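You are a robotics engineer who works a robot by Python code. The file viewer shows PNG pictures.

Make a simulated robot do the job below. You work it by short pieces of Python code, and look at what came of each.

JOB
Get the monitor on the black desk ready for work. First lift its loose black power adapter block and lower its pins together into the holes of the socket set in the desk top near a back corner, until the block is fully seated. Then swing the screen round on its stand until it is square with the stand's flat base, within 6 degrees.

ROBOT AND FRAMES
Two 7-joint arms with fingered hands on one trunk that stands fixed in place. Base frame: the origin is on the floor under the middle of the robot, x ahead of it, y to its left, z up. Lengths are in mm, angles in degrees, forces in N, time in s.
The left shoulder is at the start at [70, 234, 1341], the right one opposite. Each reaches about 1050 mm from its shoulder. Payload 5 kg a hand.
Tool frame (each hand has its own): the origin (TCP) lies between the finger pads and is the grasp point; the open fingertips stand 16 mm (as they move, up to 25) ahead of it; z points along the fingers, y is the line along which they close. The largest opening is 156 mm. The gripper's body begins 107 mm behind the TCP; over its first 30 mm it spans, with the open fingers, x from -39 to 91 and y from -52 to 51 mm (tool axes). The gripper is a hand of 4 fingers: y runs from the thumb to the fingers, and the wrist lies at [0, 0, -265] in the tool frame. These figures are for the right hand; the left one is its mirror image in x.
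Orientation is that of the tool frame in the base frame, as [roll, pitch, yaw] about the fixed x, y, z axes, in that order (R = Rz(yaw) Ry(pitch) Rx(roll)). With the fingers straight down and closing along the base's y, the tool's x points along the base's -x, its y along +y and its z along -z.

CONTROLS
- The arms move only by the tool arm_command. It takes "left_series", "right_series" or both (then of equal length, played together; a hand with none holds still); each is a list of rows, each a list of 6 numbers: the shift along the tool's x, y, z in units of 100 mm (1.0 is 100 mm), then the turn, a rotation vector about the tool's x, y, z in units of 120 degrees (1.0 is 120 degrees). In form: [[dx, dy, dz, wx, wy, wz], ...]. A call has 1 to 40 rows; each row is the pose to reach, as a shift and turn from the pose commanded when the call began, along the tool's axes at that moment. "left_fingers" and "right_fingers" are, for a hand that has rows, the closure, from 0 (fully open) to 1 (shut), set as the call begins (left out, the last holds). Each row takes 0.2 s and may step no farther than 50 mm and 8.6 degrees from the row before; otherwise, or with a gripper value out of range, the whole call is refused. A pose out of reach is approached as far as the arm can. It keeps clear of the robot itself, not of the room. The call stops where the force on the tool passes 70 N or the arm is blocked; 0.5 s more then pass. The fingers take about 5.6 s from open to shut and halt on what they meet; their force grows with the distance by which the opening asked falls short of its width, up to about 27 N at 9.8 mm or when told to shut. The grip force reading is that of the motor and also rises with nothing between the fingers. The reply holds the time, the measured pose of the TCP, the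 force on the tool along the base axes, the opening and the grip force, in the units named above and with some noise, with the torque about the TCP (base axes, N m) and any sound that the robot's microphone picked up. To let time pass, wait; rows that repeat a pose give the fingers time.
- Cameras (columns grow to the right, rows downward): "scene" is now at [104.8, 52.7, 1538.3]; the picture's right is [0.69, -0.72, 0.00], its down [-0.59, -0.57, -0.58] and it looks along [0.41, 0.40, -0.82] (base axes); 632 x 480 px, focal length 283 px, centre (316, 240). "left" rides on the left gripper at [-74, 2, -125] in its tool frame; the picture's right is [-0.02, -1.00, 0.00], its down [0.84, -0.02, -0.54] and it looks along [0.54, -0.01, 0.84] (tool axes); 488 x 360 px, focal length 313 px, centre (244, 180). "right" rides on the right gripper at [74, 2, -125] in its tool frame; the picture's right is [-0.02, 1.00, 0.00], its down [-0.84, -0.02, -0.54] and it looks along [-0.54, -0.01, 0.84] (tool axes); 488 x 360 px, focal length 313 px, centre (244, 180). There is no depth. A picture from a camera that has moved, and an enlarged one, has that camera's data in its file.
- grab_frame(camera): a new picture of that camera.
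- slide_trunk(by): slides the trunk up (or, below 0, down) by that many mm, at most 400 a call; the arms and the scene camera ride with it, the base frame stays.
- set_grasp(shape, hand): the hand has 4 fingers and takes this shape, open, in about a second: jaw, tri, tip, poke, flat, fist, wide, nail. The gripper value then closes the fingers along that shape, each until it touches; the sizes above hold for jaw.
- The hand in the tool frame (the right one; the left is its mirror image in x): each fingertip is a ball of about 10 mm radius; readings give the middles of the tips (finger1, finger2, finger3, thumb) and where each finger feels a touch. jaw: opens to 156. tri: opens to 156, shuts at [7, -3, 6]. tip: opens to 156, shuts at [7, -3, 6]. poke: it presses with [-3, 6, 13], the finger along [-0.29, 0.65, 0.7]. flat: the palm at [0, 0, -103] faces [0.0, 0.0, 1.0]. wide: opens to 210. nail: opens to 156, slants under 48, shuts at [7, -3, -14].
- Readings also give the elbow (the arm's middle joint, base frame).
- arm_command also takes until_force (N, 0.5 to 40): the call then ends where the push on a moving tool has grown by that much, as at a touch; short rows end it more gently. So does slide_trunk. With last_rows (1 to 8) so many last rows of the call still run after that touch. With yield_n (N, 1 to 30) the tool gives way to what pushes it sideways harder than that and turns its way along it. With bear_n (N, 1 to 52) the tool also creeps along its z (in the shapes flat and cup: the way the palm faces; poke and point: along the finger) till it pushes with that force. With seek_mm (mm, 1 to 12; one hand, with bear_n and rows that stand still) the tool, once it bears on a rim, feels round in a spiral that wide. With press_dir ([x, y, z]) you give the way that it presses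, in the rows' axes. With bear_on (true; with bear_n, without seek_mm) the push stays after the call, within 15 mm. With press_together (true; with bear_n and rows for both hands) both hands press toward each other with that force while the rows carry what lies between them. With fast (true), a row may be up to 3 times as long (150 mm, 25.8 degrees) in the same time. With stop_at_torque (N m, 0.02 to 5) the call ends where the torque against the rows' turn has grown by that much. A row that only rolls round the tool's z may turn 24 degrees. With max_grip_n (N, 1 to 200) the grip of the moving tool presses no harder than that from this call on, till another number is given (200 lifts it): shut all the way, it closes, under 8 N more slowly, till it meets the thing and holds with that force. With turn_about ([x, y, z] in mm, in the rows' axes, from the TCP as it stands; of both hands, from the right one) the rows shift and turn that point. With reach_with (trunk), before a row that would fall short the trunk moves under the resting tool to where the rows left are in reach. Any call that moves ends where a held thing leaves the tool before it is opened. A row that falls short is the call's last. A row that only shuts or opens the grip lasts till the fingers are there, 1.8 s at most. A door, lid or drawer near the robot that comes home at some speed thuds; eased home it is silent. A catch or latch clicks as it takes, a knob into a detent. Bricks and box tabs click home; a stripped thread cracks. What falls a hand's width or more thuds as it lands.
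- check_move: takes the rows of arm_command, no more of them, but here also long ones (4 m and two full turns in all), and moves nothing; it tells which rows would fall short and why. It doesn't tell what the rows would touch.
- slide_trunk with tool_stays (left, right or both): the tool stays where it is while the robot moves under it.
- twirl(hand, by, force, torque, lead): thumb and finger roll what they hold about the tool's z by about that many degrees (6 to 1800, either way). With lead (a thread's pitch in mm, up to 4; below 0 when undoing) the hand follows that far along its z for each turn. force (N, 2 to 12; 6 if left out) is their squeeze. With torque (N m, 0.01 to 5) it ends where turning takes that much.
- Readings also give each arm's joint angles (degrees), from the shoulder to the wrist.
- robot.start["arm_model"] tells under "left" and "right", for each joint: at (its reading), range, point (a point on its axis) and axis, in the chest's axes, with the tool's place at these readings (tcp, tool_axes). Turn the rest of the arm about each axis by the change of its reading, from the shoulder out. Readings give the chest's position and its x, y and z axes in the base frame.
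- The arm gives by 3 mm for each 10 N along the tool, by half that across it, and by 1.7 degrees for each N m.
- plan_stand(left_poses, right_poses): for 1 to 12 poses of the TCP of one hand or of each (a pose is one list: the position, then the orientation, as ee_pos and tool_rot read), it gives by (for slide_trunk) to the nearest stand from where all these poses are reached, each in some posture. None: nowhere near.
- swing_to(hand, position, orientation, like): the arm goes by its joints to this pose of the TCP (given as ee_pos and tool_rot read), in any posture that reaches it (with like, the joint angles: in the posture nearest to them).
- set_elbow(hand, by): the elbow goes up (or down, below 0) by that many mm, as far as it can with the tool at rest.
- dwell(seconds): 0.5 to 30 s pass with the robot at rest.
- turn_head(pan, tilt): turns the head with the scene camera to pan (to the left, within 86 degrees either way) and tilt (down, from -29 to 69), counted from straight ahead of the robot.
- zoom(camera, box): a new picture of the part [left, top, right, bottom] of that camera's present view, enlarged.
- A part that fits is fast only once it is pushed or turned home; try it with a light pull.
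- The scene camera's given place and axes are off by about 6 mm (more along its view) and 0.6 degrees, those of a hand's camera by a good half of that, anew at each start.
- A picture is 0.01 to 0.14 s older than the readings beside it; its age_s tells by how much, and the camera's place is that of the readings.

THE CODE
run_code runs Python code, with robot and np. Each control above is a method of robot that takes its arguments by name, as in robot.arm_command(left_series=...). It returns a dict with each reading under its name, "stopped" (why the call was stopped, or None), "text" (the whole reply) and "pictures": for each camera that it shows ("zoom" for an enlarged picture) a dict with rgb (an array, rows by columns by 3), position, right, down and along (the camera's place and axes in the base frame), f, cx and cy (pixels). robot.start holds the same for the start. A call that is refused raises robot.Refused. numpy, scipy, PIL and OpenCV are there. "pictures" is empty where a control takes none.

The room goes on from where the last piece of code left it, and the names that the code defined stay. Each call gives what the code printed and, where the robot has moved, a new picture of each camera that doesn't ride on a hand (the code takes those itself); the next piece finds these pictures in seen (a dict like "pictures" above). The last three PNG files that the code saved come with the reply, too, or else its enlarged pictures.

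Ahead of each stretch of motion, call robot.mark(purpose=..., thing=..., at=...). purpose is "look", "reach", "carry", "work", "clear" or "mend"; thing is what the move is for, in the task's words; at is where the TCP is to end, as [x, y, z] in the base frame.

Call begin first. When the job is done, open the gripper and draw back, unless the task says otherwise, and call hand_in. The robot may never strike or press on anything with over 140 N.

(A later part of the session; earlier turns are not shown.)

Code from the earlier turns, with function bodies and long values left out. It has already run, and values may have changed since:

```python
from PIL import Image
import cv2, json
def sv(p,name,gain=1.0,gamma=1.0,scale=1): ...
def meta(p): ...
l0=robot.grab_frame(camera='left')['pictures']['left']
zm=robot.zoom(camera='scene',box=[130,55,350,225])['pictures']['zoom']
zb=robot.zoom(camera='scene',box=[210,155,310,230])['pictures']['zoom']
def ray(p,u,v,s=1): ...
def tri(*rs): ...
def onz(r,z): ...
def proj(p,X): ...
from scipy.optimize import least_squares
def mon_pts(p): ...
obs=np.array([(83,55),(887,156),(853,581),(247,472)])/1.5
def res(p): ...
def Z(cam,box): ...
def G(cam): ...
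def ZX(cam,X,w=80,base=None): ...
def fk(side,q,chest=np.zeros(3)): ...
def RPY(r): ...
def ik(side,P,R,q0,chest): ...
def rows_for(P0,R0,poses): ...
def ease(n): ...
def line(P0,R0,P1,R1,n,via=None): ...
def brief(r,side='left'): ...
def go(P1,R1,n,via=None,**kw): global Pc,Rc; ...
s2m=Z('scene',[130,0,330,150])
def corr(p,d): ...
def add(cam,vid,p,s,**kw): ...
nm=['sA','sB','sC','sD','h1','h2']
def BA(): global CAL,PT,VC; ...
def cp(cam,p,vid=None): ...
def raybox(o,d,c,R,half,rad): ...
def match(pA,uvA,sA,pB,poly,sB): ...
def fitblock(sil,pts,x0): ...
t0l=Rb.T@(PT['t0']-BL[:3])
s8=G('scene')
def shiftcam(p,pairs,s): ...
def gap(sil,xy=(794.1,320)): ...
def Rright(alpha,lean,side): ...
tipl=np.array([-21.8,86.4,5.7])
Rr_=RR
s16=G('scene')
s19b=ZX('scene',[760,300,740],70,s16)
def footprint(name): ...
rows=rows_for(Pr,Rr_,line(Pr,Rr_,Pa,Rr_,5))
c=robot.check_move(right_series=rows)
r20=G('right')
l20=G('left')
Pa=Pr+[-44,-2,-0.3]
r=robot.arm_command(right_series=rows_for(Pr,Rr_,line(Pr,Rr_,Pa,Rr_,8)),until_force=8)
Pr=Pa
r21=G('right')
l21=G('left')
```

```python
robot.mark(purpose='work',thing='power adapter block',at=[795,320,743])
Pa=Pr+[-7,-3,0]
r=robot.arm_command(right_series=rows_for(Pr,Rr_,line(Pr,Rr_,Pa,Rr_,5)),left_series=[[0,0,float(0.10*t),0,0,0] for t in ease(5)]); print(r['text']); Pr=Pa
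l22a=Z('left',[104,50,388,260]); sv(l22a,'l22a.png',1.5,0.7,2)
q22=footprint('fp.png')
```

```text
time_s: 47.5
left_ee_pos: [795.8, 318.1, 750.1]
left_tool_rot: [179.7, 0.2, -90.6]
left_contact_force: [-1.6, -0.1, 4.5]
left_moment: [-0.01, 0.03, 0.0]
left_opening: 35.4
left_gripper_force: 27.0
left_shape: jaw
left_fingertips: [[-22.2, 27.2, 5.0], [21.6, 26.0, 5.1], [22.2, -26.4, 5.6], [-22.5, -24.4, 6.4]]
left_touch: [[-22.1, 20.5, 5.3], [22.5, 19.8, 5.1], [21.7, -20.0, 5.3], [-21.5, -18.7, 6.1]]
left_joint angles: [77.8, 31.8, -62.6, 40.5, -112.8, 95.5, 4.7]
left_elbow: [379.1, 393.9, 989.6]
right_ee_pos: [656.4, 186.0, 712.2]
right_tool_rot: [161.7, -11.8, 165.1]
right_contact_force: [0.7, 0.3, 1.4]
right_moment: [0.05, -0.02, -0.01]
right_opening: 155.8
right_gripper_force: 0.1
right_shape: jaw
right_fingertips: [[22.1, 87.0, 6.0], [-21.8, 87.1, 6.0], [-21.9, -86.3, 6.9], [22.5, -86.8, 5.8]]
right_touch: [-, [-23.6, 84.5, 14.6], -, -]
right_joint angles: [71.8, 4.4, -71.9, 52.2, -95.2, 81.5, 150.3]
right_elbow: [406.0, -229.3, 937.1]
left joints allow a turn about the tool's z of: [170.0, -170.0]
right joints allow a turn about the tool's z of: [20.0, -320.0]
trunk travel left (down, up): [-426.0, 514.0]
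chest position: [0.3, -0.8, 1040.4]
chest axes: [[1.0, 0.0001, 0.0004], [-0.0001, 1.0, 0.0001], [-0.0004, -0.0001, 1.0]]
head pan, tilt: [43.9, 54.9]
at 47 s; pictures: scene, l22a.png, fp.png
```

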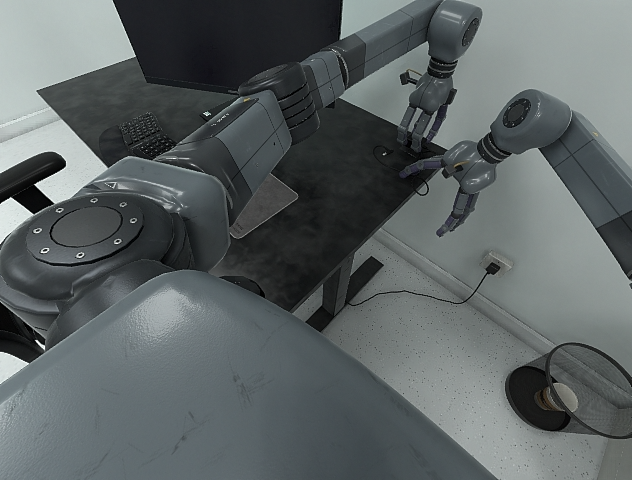

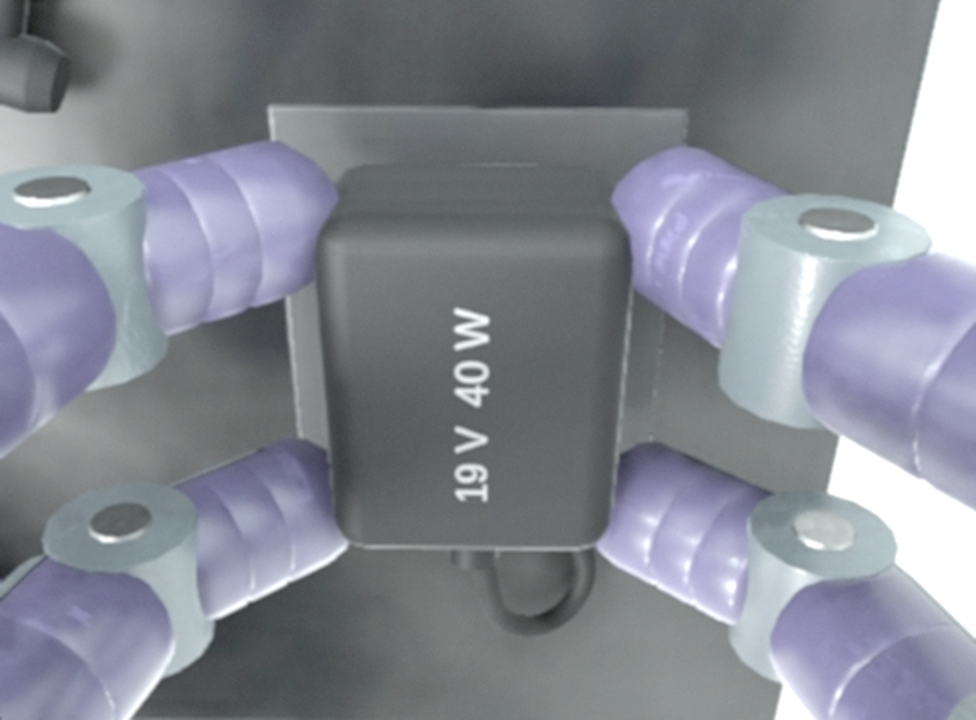

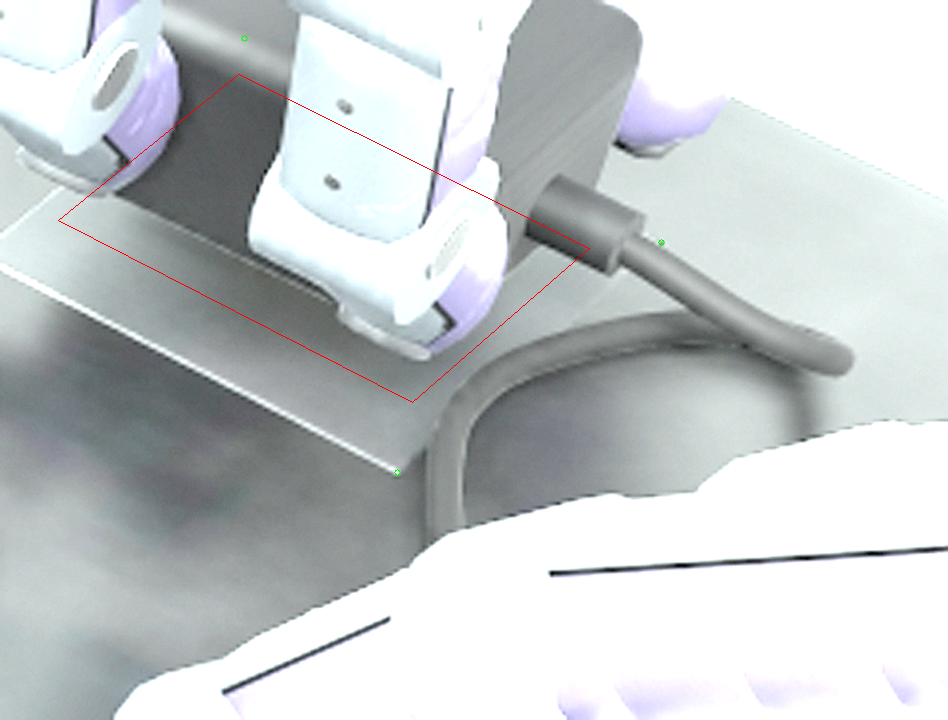

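```python
r=robot.arm_command(left_series=[[0]*6]*9,bear_n=30); print(r['text'])
l23a=Z('left',[104,50,388,260]); sv(l23a,'l23a.png',1.5,0.7,2)
s23c=ZX('scene',[795,312,728],48,s8); sv(s23c,'s23c.png',2,0.7,1.5)
```

```text
time_s: 49.5
left_ee_pos: [797.0, 319.1, 741.4]
left_tool_rot: [-179.9, 0.3, -90.5]
left_contact_force: [-1.6, 0.6, 30.0]
left_mean force: [-1.29, 0.91, 21.47]
left_moment: [0.18, 0.2, -0.04]
left_opening: 36.0
left_gripper_force: 26.9
left_shape: jaw
left_fingertips: [[-22.2, 27.2, 5.0], [21.6, 26.0, 5.1], [22.2, -26.4, 5.6], [-22.5, -24.4, 6.4]]
left_touch: [[-22.1, 20.9, 4.8], [22.3, 19.8, 5.2], [21.9, -19.9, 4.3], [-22.3, -18.8, 6.1]]
left_joint angles: [77.2, 31.5, -62.8, 39.9, -112.9, 94.4, 4.4]
left_elbow: [378.6, 391.6, 988.8]
right_ee_pos: [653.8, 184.2, 714.3]
right_tool_rot: [161.9, -11.8, 165.0]
right_contact_force: [-0.1, -0.3, -0.7]
right_mean force: [0.08, 0.11, 0.3]
right_moment: [0.01, -0.03, 0.0]
right_opening: 155.4
right_gripper_force: 0.1
right_shape: jaw
right_fingertips: [[22.1, 87.0, 6.0], [-21.4, 87.3, 5.9], [-21.9, -86.3, 6.9], [22.5, -86.8, 5.8]]
right_joint angles: [71.7, 4.4, -72.0, 52.3, -95.2, 81.6, 150.3]
right_elbow: [406.0, -229.3, 937.1]
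left joints allow a turn about the tool's z of: [170.0, -170.0]
trunk travel left (down, up): [-426.0, 514.0]
chest position: [-3.5, -1.7, 1040.7]
chest axes: [[1.0, 0.0, 0.003], [0.0, 1.0, 0.0012], [-0.003, -0.0012, 1.0]]
head pan, tilt: [43.9, 54.9]
heard: snap
at 50 s; pictures: scene, l23a.png, s23c.png
```

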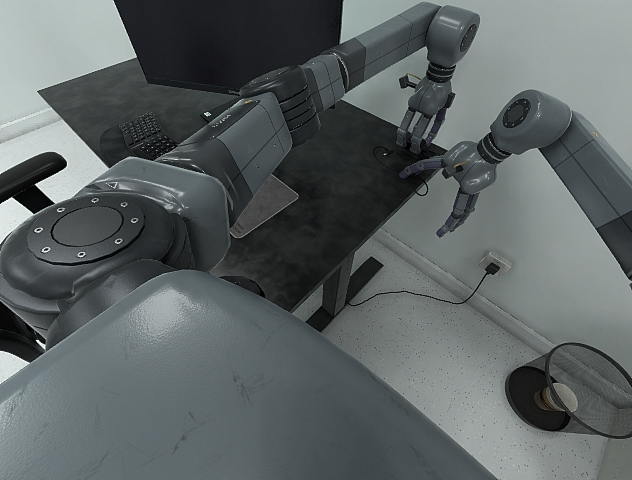

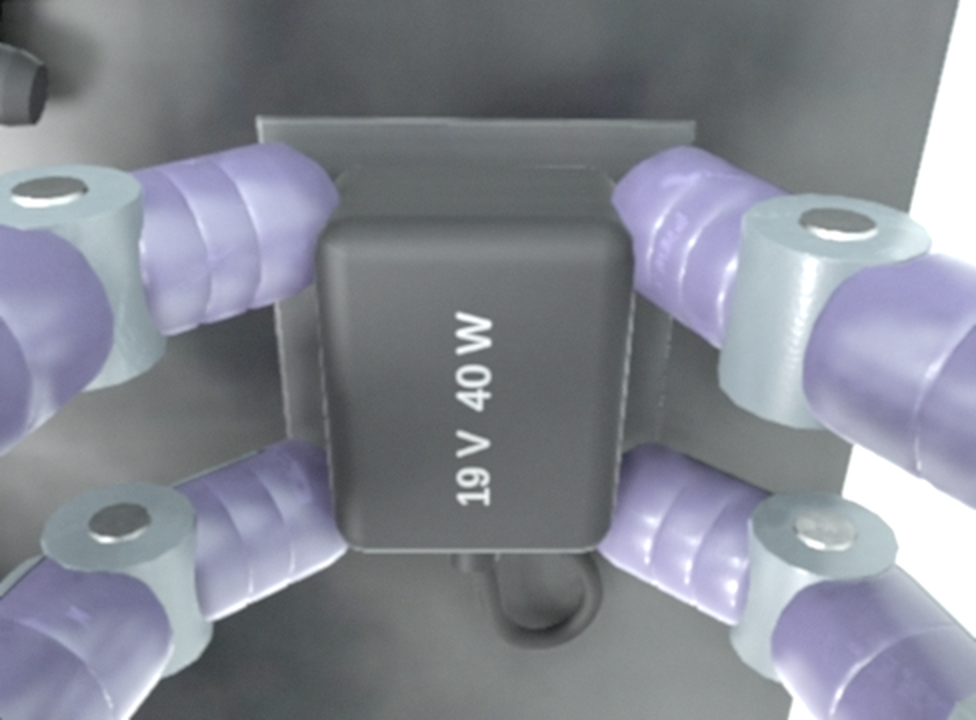

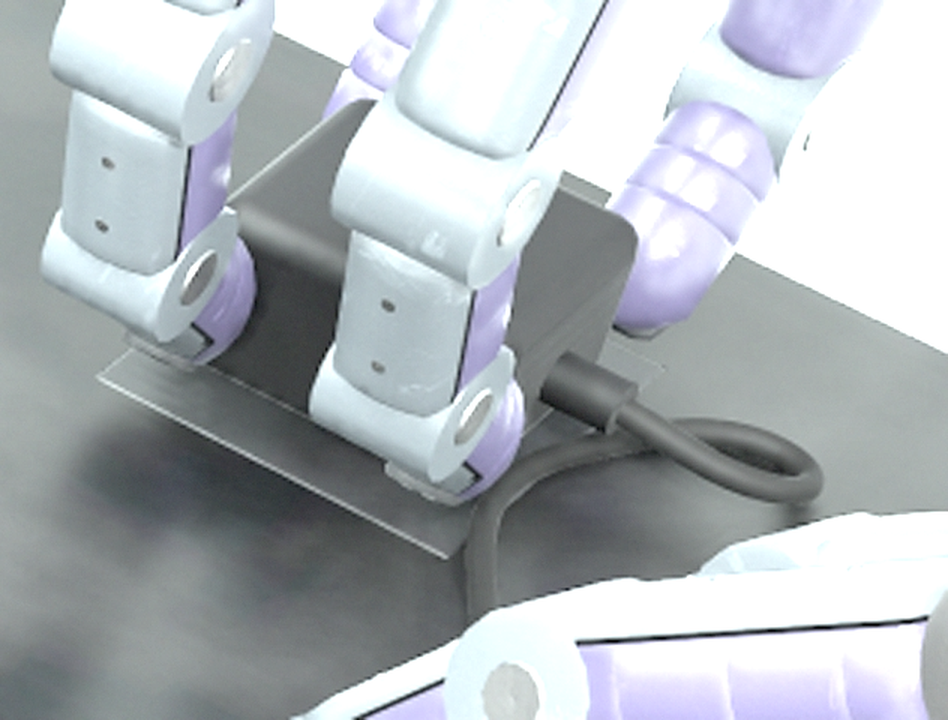

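```python
S23=shiftcam(cp('scene',s23c),dict(sD=(95,377),sC=(449,559),sB=(665,368)),1.5)
sil=[ray(S23,u+.5,v+.5,1.5) for u,v in [(210,366),(305,413),(562,185),(620,212),(639,245),(605,345),(240,189),(340,105)]]
gap(sil)
```

```text
shift [-0.06 -0.1 ]
[794.1  320.01 736.54] gap 0.5810322560065515 [ 0.32  0.13  0.1   0.21  0.01  0.16 -0.14  0.32 -0.01]
at 50 s; pictures: none, as the robot has not moved
```

```python
robot.mark(purpose='work',thing='power adapter block (light check pull)',at=[795,320,743])
Pa=np.array([590,110,850.])
r=robot.arm_command(right_series=rows_for(Pr,Rr_,line(Pr,Rr_,Pa,Rr_,10,[Pr+[5,25,60],Pr+[-20,-10,130]])),left_series=[[0,0,float(-0.215*t),0,0,0] for t in ease(10)]); print(r['text']); Pr=Pa
l24a=Z('left',[104,50,388,260]); sv(l24a,'l24a.png',1.5,0.7,2)
s24c=ZX('scene',[795,312,728],48,s8); sv(s24c,'s24c.png',2,0.7,1.5)
```

```text
time_s: 51.9
left_ee_pos: [794.5, 318.5, 743.2]
left_tool_rot: [179.6, 0.5, -90.5]
left_contact_force: [0.4, -2.6, -6.2]
left_moment: [0.0, 0.01, 0.02]
left_opening: 36.1
left_gripper_force: 27.1
left_shape: jaw
left_fingertips: [[-22.2, 27.2, 5.0], [21.6, 26.0, 5.1], [22.2, -26.4, 5.6], [-22.5, -24.4, 6.4]]
left_touch: [[-21.6, 21.5, 4.9], [22.1, 20.0, 5.3], [21.1, -20.0, 5.4], [-22.1, -18.8, 5.3]]
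left_joint angles: [77.5, 31.8, -63.0, 40.7, -112.7, 95.2, 4.8]
left_elbow: [379.2, 393.8, 987.1]
right_ee_pos: [590.6, 111.4, 849.9]
right_tool_rot: [162.0, -11.8, 165.1]
right_contact_force: [0.8, 0.6, 0.4]
right_moment: [-0.01, 0.03, 0.01]
right_opening: 155.4
right_gripper_force: 0.0
right_shape: jaw
right_fingertips: [[22.1, 87.0, 6.0], [-21.4, 87.3, 5.9], [-21.9, -86.3, 6.9], [23.1, -87.9, 5.7]]
right_joint angles: [76.7, 20.3, -66.5, 78.6, -89.3, 92.2, 162.9]
right_elbow: [403.6, -326.7, 976.9]
left joints allow a turn about the tool's z of: [170.0, -170.0]
right joints allow a turn about the tool's z of: [10.0, -330.0]
trunk travel left (down, up): [-426.0, 514.0]
chest position: [1.2, 0.6, 1040.0]
chest axes: [[1.0, -0.0002, -0.001], [0.0002, 1.0, -0.0002], [0.001, 0.0002, 1.0]]
head pan, tilt: [43.9, 54.9]
at 52 s; pictures: scene, l24a.png, s24c.png
```

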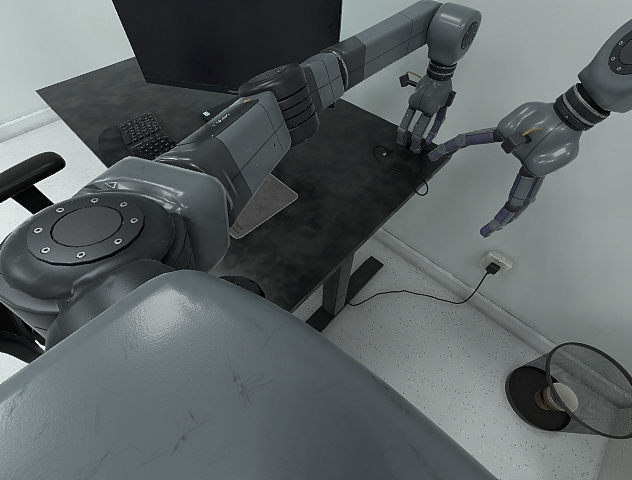

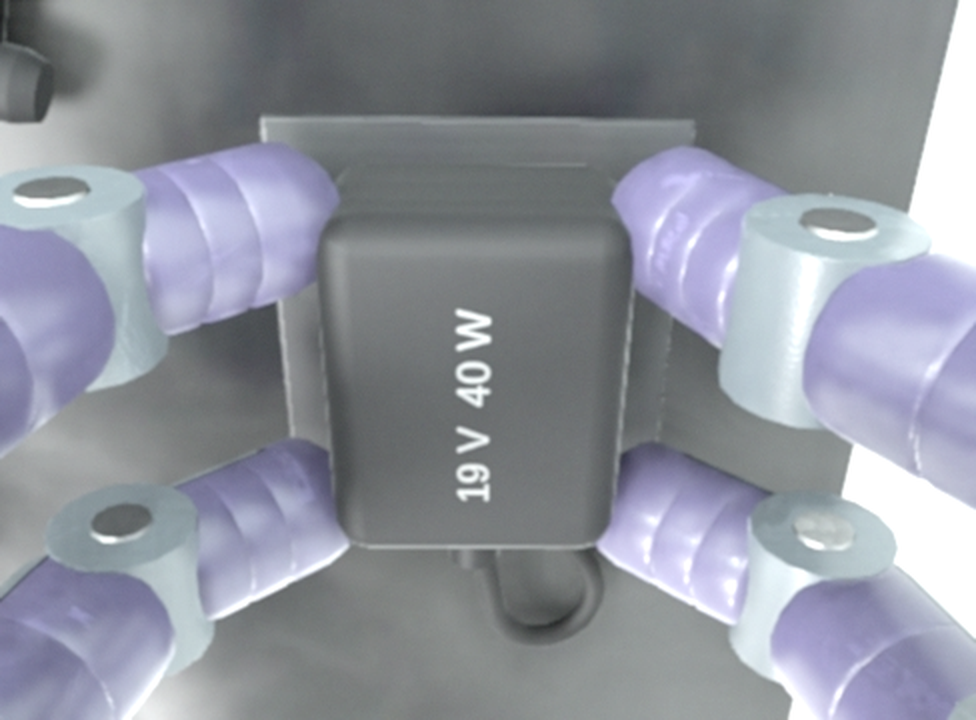

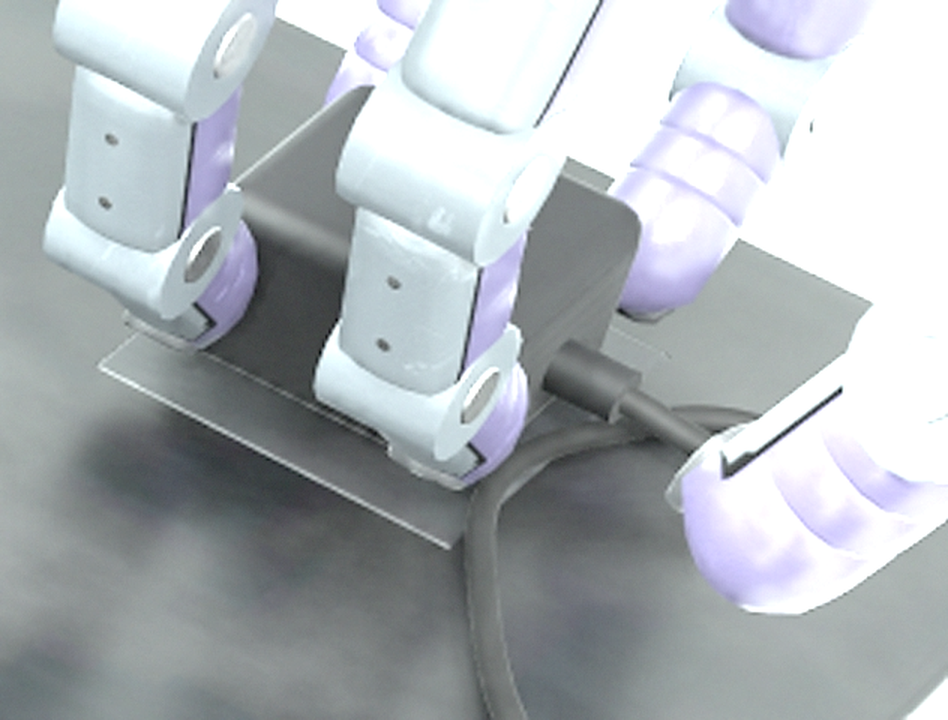

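```python
robot.mark(purpose='work',thing='power adapter block',at=[795,320,742])
r=robot.arm_command(left_series=[[float(-0.008*t),0,float(0.11*t),0,0,0] for t in ease(3)]); brief(r)
robot.mark(purpose='clear',thing='power adapter block',at=[795,320,815])
zz=[-0.04,-0.06,-0.07]+list(-0.07-0.72*ease(6))
r=robot.arm_command(left_series=[[0,0,float(z),0,0,0] for z in zz],left_fingers=0.5); print(r['text'])
l25=G('left'); sv(l25,'l25.png',1.5,0.7,2)
s25=G('scene'); s25c=ZX('scene',[795,320,732],44,s25); sv(s25c,'s25c.png',2,0.7,1.5)
```

```text
stopped None
time_s 52.7
left_ee_pos [795.3, 319.3, 742.9]
left_tool_rot [180.0, 0.3, -90.5]
left_contact_force [0.9, -2.7, 12.2]
left_moment [0.13, 0.11, 0.02]
left_opening 35.7
left_gripper_force 26.6
left_shape jaw
left_fingertips [[-22.2, 27.2, 5.0], [21.6, 26.0, 5.1], [22.2, -26.4, 5.6], [-22.5, -24.4, 6.4]]
left_touch [[-22.2, 21.1, 5.2], [21.4, 19.5, 4.7], [22.0, -19.8, 5.2], [-22.1, -19.0, 6.0]]
left_joint angles [77.3, 31.8, -62.9, 40.4, -112.7, 94.7, 4.6]
left_elbow [381.6, 394.4, 987.3]
left joints allow a turn about the tool's z of [170.0, -170.0]
trunk travel left (down, up) [-426.0, 514.0]
chest position [-0.7, -0.6, 1040.5]
chest axes [[1.0, -0.0001, 0.0009], [0.0001, 1.0, 0.0007], [-0.0009, -0.0007, 1.0]]
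head pan, tilt [43.9, 54.9]
time_s: 54.9
left_ee_pos: [795.8, 320.4, 814.5]
left_tool_rot: [179.7, 0.3, -90.5]
left_contact_force: [0.2, 0.1, 0.6]
left_moment: [0.0, 0.02, -0.01]
left_opening: 77.5
left_gripper_force: 0.1
left_shape: jaw
left_fingertips: [[-21.9, 47.9, 7.1], [21.5, 48.1, 5.8], [21.5, -48.2, 5.8], [-22.0, -47.7, 6.0]]
left_joint angles: [83.0, 31.9, -62.8, 40.4, -112.3, 100.5, 4.6]
left_elbow: [381.5, 394.2, 1015.0]
right_ee_pos: [589.2, 110.5, 851.4]
right_tool_rot: [162.1, -11.8, 165.2]
right_contact_force: [0.6, 0.6, -0.4]
right_moment: [0.01, -0.01, 0.03]
right_opening: 155.4
right_gripper_force: 0.0
right_shape: jaw
right_fingertips: [[22.1, 87.0, 6.0], [-21.4, 87.3, 5.9], [-21.9, -86.3, 6.9], [23.1, -87.9, 5.7]]
right_joint angles: [76.7, 20.2, -66.6, 78.5, -89.3, 92.2, 162.9]
right_elbow: [403.6, -326.7, 976.9]
left joints allow a turn about the tool's z of: [170.0, -170.0]
trunk travel left (down, up): [-426.0, 514.0]
chest position: [-0.3, 0.6, 1040.3]
chest axes: [[1.0, -0.0001, -0.0002], [0.0001, 1.0, -0.0001], [0.0002, 0.0001, 1.0]]
head pan, tilt: [43.9, 54.9]
at 55 s; pictures: scene, l25.png, s25c.png
```

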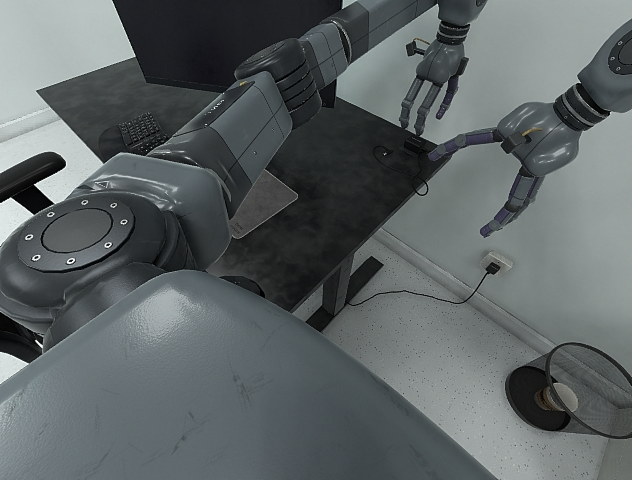

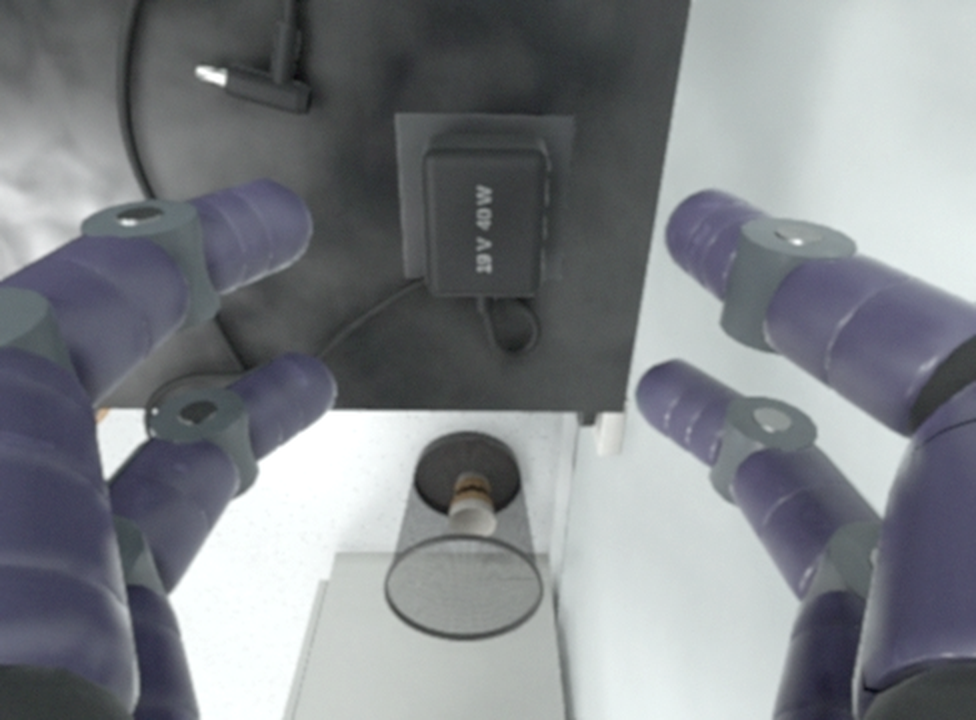

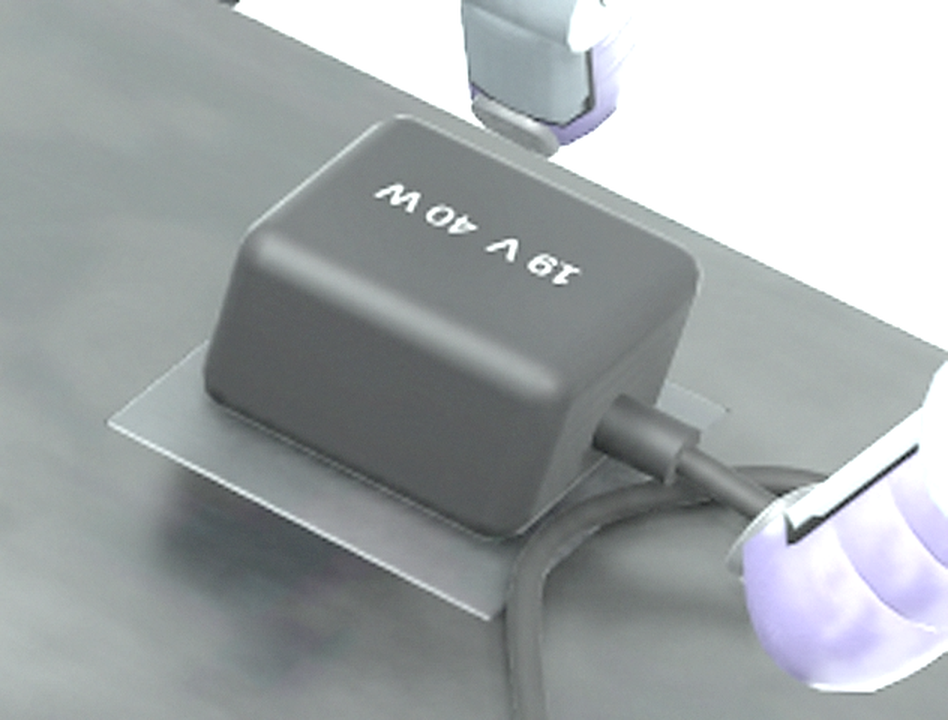

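```python
r_i=r
S25=shiftcam(cp('scene',s25c),dict(sD=(107,422),sC=(490,619),sB=(727,410)),1.5)
sil=[ray(S25,u+.5,v+.5,1.5) for u,v in [(220,407),(475,537),(415,117),(680,246),(701,280),(667,385),(250,226),(378,125),(205,370),(238,250),(530,529),(600,464)]]
gap(sil)
print(onz(ray(S25,439.5,214.5,1.5),750.2),onz(ray(S25,535.5,270.5,1.5),750.2), 'expect',np.array([794.1,320,736])+RPY([0,0,-90])@t0l)
ZB=cp('scene',zb,'s0');S2M=cp('scene',s2m,'s2');ZM=cp('scene',zm,'s0');L0=cp('left',l0,'l0')
zb_=PT['b1'][2]
print('base',PT['b1'],PT['b2'],onz(ray(ZB,856,313,1.5),zb_))
print('neck',tri(ray(ZB,465,277,1.5),ray(S2M,538,537,1.5)),tri(ray(ZB,603,300,1.5),ray(S2M,627,548,1.5)),onz(ray(S2M,646,517,1.5),zb_+3))
arc=np.array([onz(ray(ZB,*q,1.5),zb_) for q in [(490,284),(510,297),(545,305),(570,304),(590,299)]]+[onz(ray(S2M,*q,1.5),zb_) for q in [(552,541),(570,549),(590,552),(612,549)]])
s=least_squares(lambda x:np.linalg.norm(arc[:,:2]-x[:2],axis=1)-x[2],[585,775,30]); print('disc',s.x)
print('BL corner',tri(ray(ZM,247,472,1.5),ray(S2M,79,392,1.5)))
print('logo',tri(ray(ZB,425,218,1.5),ray(S2M,497,438,1.5)))
def res(p):
    P=mon_pts(p)
    r=list((proj(ZM,P)-obs).ravel())+list(proj(S2M,P[3])-np.array([79,392])/1.5)
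    for uv in [(340,3),(110,150)]:
        o,d=ray(L0,*uv,2); n=np.cross(d,P[2]-P[3]); n/=np.linalg.norm(n); r.append((P[2]-o)@n*.3)
    o,d=ray(S2M,766,487,1.5); n=np.cross(d,P[2]-P[3]); n/=np.linalg.norm(n); r.append((P[2]-o)@n)
    return r
s=least_squares(res,[500,780,820,30,0,540,320]); print(s.x,s.fun); MON=s.x; print(np.array(mon_pts(s.x)))
```

```text
shift [-0.7  -1.08]
[794.09 319.58 735.96] gap 0.004293495311344486 [ 0.25  0.19  0.23  0.02 -0.07  0.24  0.43  0.23 -0.16  0.1   0.43  0.02 -0.02]
[794.24 325.94 750.2 ] [792.58 310.44 750.2 ] expect [793.8  325.96 750.15]
base [449.6  663.   739.63] [450.5  888.39 739.64] [649.97 658.79 739.63]
neck (array([549.78, 792.15, 742.15]), [0.27, 0.27]) (array([580.5 , 738.13, 743.3 ]), [0.77, 0.77]) [614.47 757.57 742.63]
disc [591.51 780.61  36.06]
BL corner (array([367.6 , 964.65, 842.25]), [0.12, 0.12])
logo (array([498.83, 727.05, 850.19]), [0.06, 0.06])
[499.08 725.88 843.88  29.41   5.2  540.32 328.39] [ 0.2  -0.51 -0.65  0.37  0.74  0.43  0.29  0.7  -0.41 -0.02 -0.9  -0.21 -0.54]
[[ 392.33  975.83 1170.91]
 [ 657.65  505.14 1170.91]
 [ 631.74  490.53  843.88]
 [ 366.42  961.22  843.88]]
at 55 s; pictures: none, as the robot has not moved
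```

```python
PIV=np.array([583,775,0.])
def mp(a,b,z,yaw): return PIV+RPY([0,0,yaw])@np.array([a,b,z])
robot.mark(purpose='reach',thing='monitor screen',at=[float(v) for v in mp(-66,-235,1125,29.4)])
r=robot.slide_trunk(by=310); brief(r)
s26=G('scene'); s26a=ZX('scene',[640,540,1150],80,s26); sv(s26a,'s26a.png',1.5,0.7,1.5)
s26b=Z('scene',[130,55,350,225]); sv(s26b,'s26b.png',1.5,0.6,1.5)
```

```text
stopped None
time_s 59.8
left_ee_pos [796.1, 320.2, 1123.5]
left_tool_rot [179.7, 0.3, -90.5]
left_contact_force [0.4, -0.5, -0.2]
left_moment [0.0, 0.0, 0.0]
left_opening 77.5
left_gripper_force 0.0
left_shape jaw
left_fingertips [[-21.9, 47.9, 7.1], [21.5, 48.1, 5.8], [21.5, -48.2, 5.8], [-22.0, -47.7, 6.0]]
left_joint angles [82.8, 31.9, -62.5, 40.7, -112.5, 100.6, 4.7]
left_elbow [382.3, 396.2, 1328.0]
trunk travel left (down, up) [-736.0, 204.0]
chest position [0.8, 0.3, 1350.6]
chest axes [[1.0, 0.0, -0.0006], [0.0, 1.0, -0.0002], [0.0006, 0.0002, 1.0]]
head pan, tilt [43.9, 54.9]
at 60 s; pictures: scene, s26a.png, s26b.png
```

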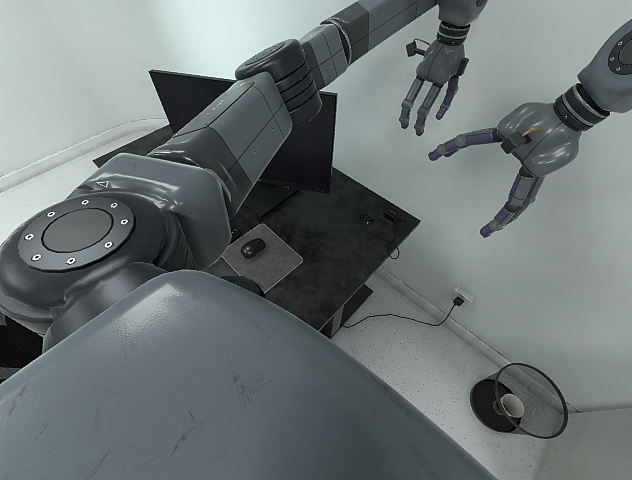

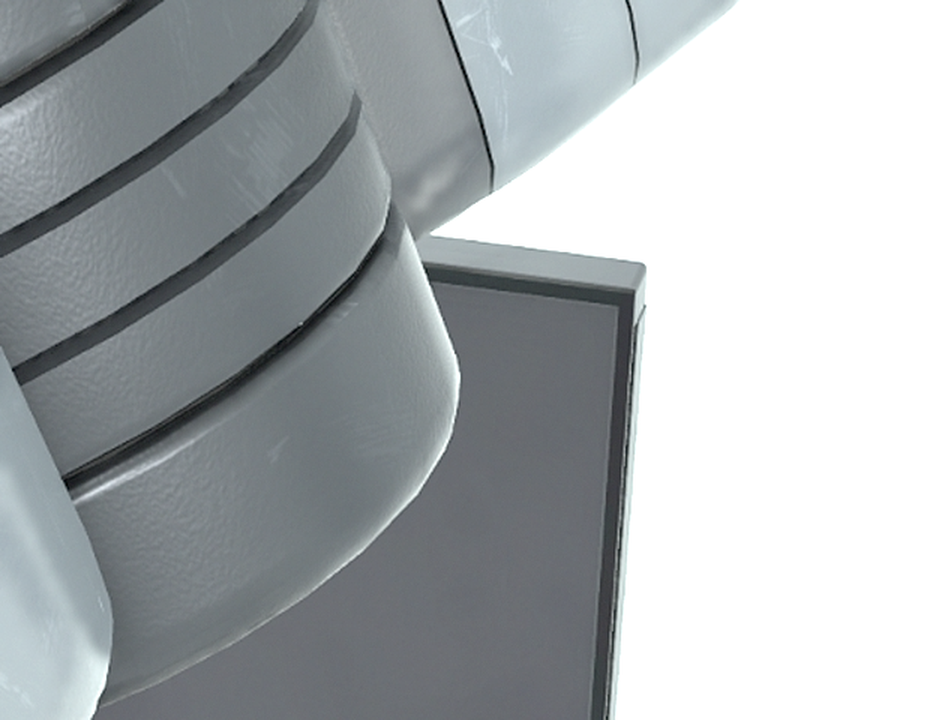

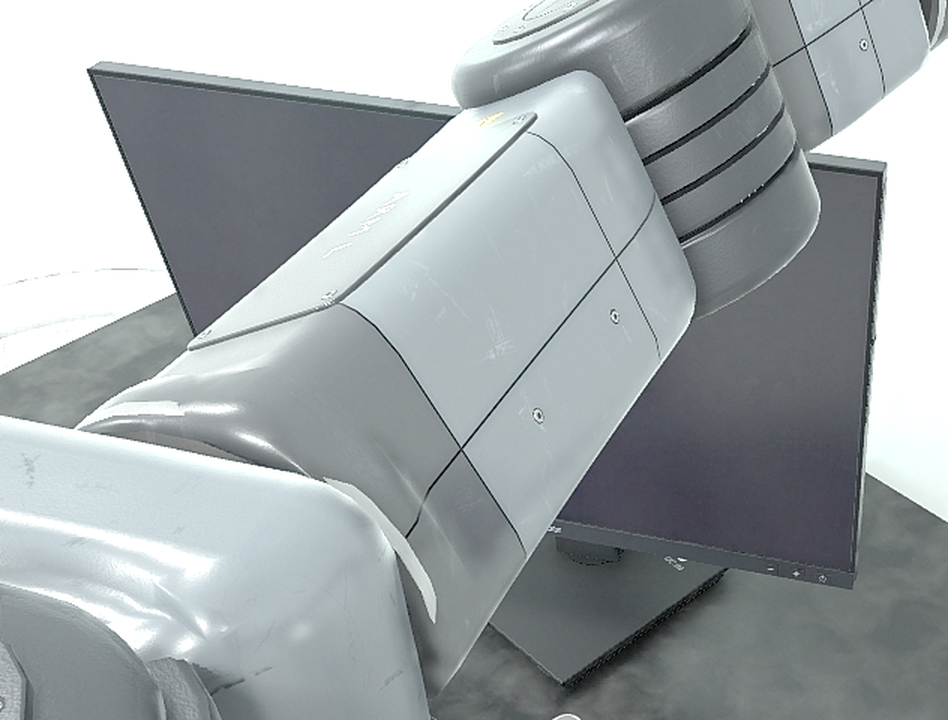

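```python
S26=cp('scene',s26a)
for q in [(636,291),(645,264)]: 
    X=onz(ray(S26,*q,1.5),1171); print(X,RPY([0,0,29.4]).T@(X-PIV))
Pc=np.array([795.3,320,1125.]); Rc=RPY([179.7,0.1,-90.5])
P1=mp(-64,-235,1125,29.4); R1=RPY([180,0,-60.6]); via=[mp(-62,-400,1125,29.4)]
ps=line(Pc,Rc,P1,R1,13,via)
ps2=[(mp(-88,-235,1125,y),RPY([180,0,y-90])) for y in np.linspace(29.4,-1,10)]
c=robot.check_move(left_series=rows_for(Pc,Rc,ps+ps2)); print(c['text'])
if c['text'].startswith('every'):
    r=go(P1,R1,13,via); r_j=r
    l27=G('left'); sv(l27,'l27.png',1.5,0.7,2)
    s27b=Z('scene',[130,55,370,235]); sv(s27b,'s27b.png',1.5,0.6,1.5)
```

```text
[ 655.73  504.53 1171.  ] [ -69.41 -271.34 1171.  ]
[ 665.49  510.45 1171.  ] [ -58.01 -270.98 1171.  ]
every row is in reach
left fingertips at the last pose, as now bent (base frame): [[443.0, 565.0, 1119.0], [442.0, 521.0, 1119.0], [538.0, 520.0, 1119.0], [539.0, 564.0, 1119.0]]
stopped None
time_s 62.6
left_ee_pos [642.2, 539.1, 1124.2]
left_tool_rot [-179.6, -0.1, -60.5]
left_contact_force [0.6, -0.4, 0.6]
left_moment [-0.02, 0.03, -0.02]
left_opening 77.5
left_gripper_force 0.1
left_shape jaw
left_fingertips [[-21.9, 47.9, 7.1], [21.5, 48.1, 5.8], [21.5, -48.2, 5.8], [-22.0, -47.7, 6.0]]
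left_joint angles [70.4, 68.0, -56.3, 67.9, -102.8, 100.9, 25.9]
left_elbow [224.0, 548.2, 1313.5]
left joints allow a turn about the tool's z of [190.0, -140.0]
trunk travel left (down, up) [-736.0, 204.0]
chest position [1.3, -0.0, 1350.7]
chest axes [[1.0, 0.0, -0.0002], [0.0, 1.0, -0.0003], [0.0002, 0.0003, 1.0]]
head pan, tilt [43.9, 54.9]
at 63 s; pictures: scene, l27.png, s27b.png
```

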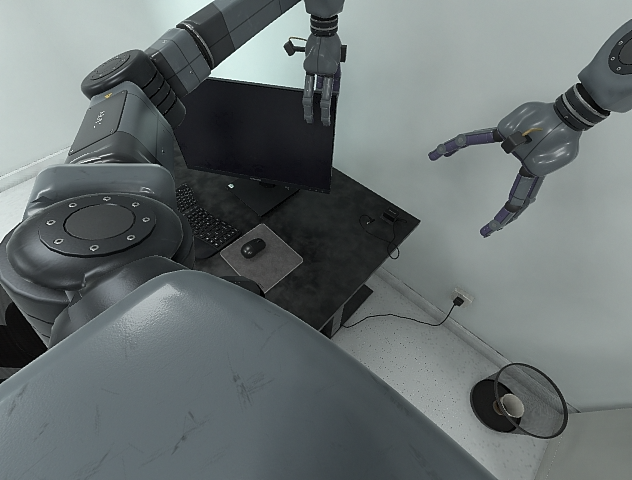

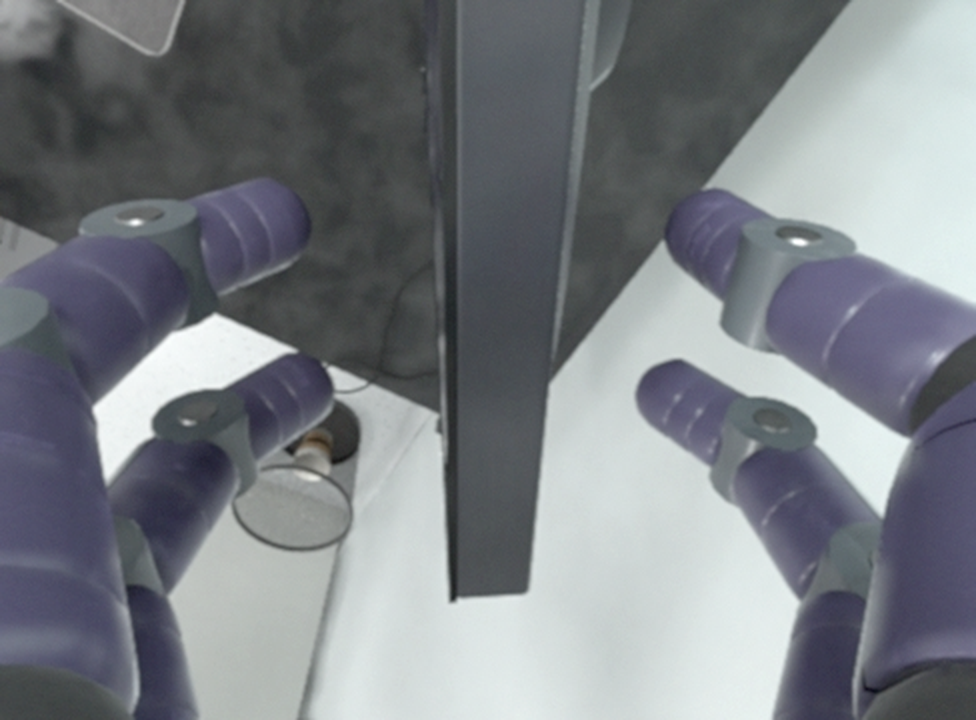

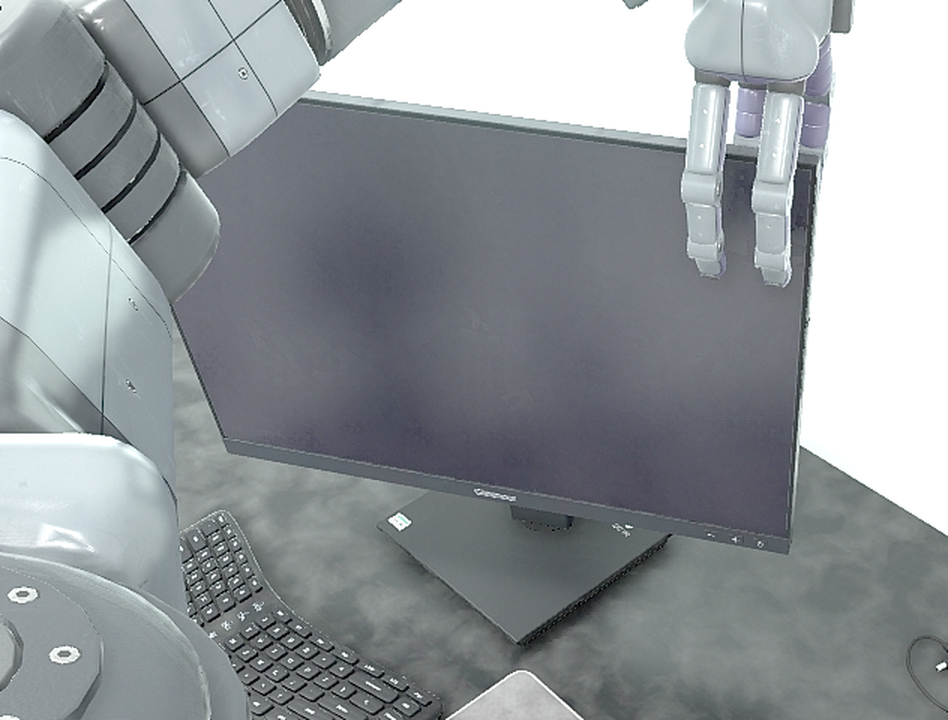

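```python
robot.mark(purpose='work',thing='monitor screen',at=[float(v) for v in mp(-97,-235,1125,-0.3)])
ps=[(mp(a,-235,1125,29.4),RPY([180,0,-60.6])) for a in np.linspace(-64,-97,8)[1:]]+[(mp(-97,-235,1125,y),RPY([180,0,y-90])) for y in np.linspace(29.4,22.4,7)[1:]]
r=robot.arm_command(left_series=rows_for(Pc,Rc,ps),until_force=15); brief(r)
if r['stopped'] is None: Pc,Rc=ps[-1]
l28=G('left'); sv(l28,'l28.png',1.5,0.7,2)
s28b=Z('scene',[130,55,370,235]); sv(s28b,'s28b.png',1.5,0.6,1.5)
```

```text
stopped None
time_s 66.0
left_ee_pos [584.1, 520.1, 1124.2]
left_tool_rot [-179.8, 0.4, -67.6]
left_contact_force [1.3, 0.4, -0.2]
left_moment [0.06, -0.03, -0.03]
left_opening 77.5
left_gripper_force 0.1
left_shape jaw
left_fingertips [[-21.9, 47.9, 7.1], [21.5, 48.1, 5.8], [21.9, -47.4, 6.7], [-22.0, -47.7, 6.0]]
left_touch [None, None, None, [-21.7, -40.1, 7.0]]
left_joint angles [65.2, 78.1, -55.7, 82.4, -96.6, 99.2, 24.7]
left_elbow [167.1, 568.9, 1322.4]
left joints allow a turn about the tool's z of [190.0, -140.0]
trunk travel left (down, up) [-736.0, 204.0]
chest position [1.2, 0.6, 1349.0]
chest axes [[1.0, 0.0001, -0.0007], [-0.0001, 1.0, -0.0002], [0.0007, 0.0002, 1.0]]
head pan, tilt [43.9, 54.9]
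at 66 s; pictures: scene, l28.png, s28b.png
```

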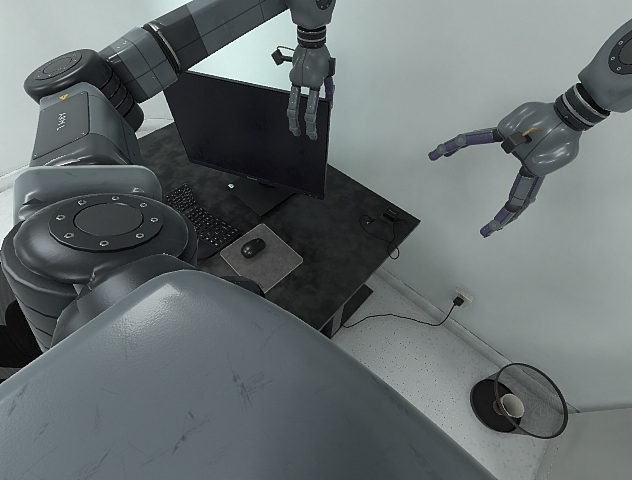

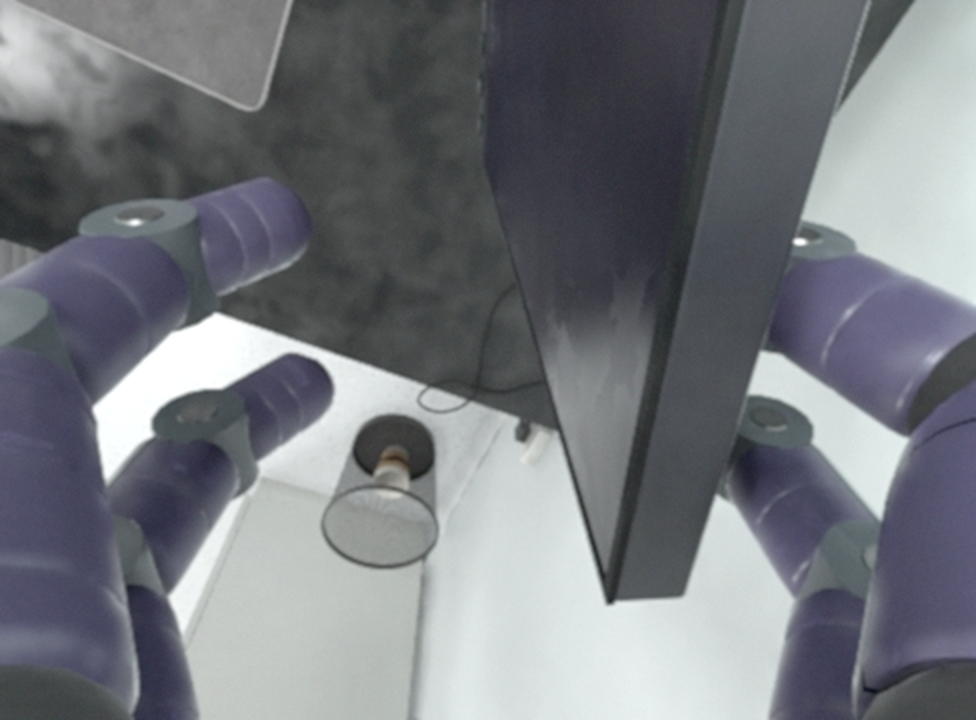

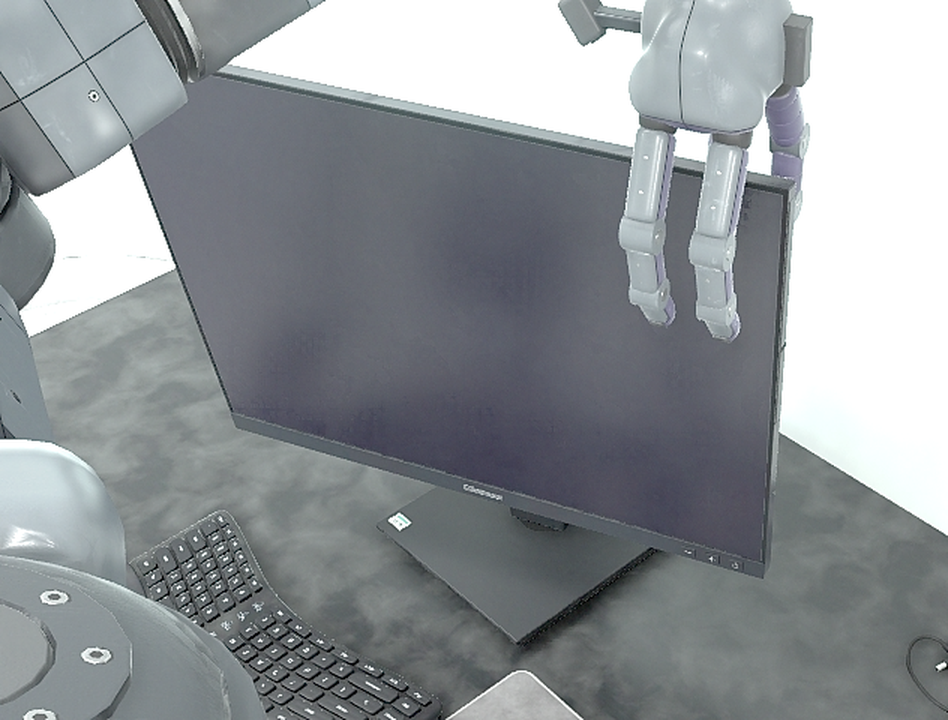

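```python
def yaw_of(p,uvL,uvR,z,s=1.5):
    q=cp('scene',p); A=onz(ray(q,*uvL,s),z);B=onz(ray(q,*uvR,s),z); d=A-B
    y=np.degrees(np.arctan2(-d[0],d[1])); print(A,B,'len',round(np.linalg.norm(d),1),'yaw',round(y,2)); return y
yaw_of(s27b,(228,452),(789,554),843.9)
ys=yaw_of(s28b,(236,427),(764,578),843.9); yb=yaw_of(s28b,(376,526),(519,638),739.6)
yend=22.4-(ys-yb); print(yend)
assert -4<yend<3
ps=[(mp(-97,-235,1125,y),RPY([180,0,y-90])) for y in 22.4+(yend-22.4)*ease(16)]
r=robot.arm_command(left_series=rows_for(Pc,Rc,ps),until_force=15); brief(r)
if r['stopped'] is None: Pc,Rc=ps[-1]
l29=G('left'); sv(l29,'l29.png',1.5,0.7,2)
s29b=Z('scene',[130,55,370,235]); sv(s29b,'s29b.png',1.5,0.6,1.5)
```

```text
[367.64 961.39 843.9 ] [631.83 490.53 843.9 ] len 539.9 yaw 29.3
[392.57 986.78 843.9 ] [596.17 486.95 843.9 ] len 539.7 yaw 22.16
[449.82 887.46 739.6 ] [453.79 667.29 739.6 ] len 220.2 yaw 1.03
1.2694634686456254
stopped None
time_s 70.5
left_ee_pos [491.4, 539.5, 1124.3]
left_tool_rot [-179.7, 0.1, -88.5]
left_contact_force [1.5, 0.0, 0.9]
left_moment [-0.02, 0.01, -0.05]
left_opening 78.2
left_gripper_force 0.1
left_shape jaw
left_fingertips [[-21.9, 47.9, 7.1], [21.5, 48.1, 5.8], [21.9, -47.4, 6.7], [-22.3, -48.8, 7.1]]
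left_touch [None, None, None, [-21.9, -41.2, 6.8]]
left_joint angles [59.9, 96.4, -57.4, 97.0, -86.6, 92.0, 3.1]
left_elbow [70.4, 583.5, 1372.8]
left joints allow a turn about the tool's z of [170.0, -160.0]
trunk travel left (down, up) [-736.0, 204.0]
chest position [1.0, 0.7, 1349.0]
chest axes [[1.0, 0.0, -0.0005], [0.0, 1.0, -0.0002], [0.0005, 0.0002, 1.0]]
head pan, tilt [43.9, 54.9]
at 71 s; pictures: scene, l29.png, s29b.png
```

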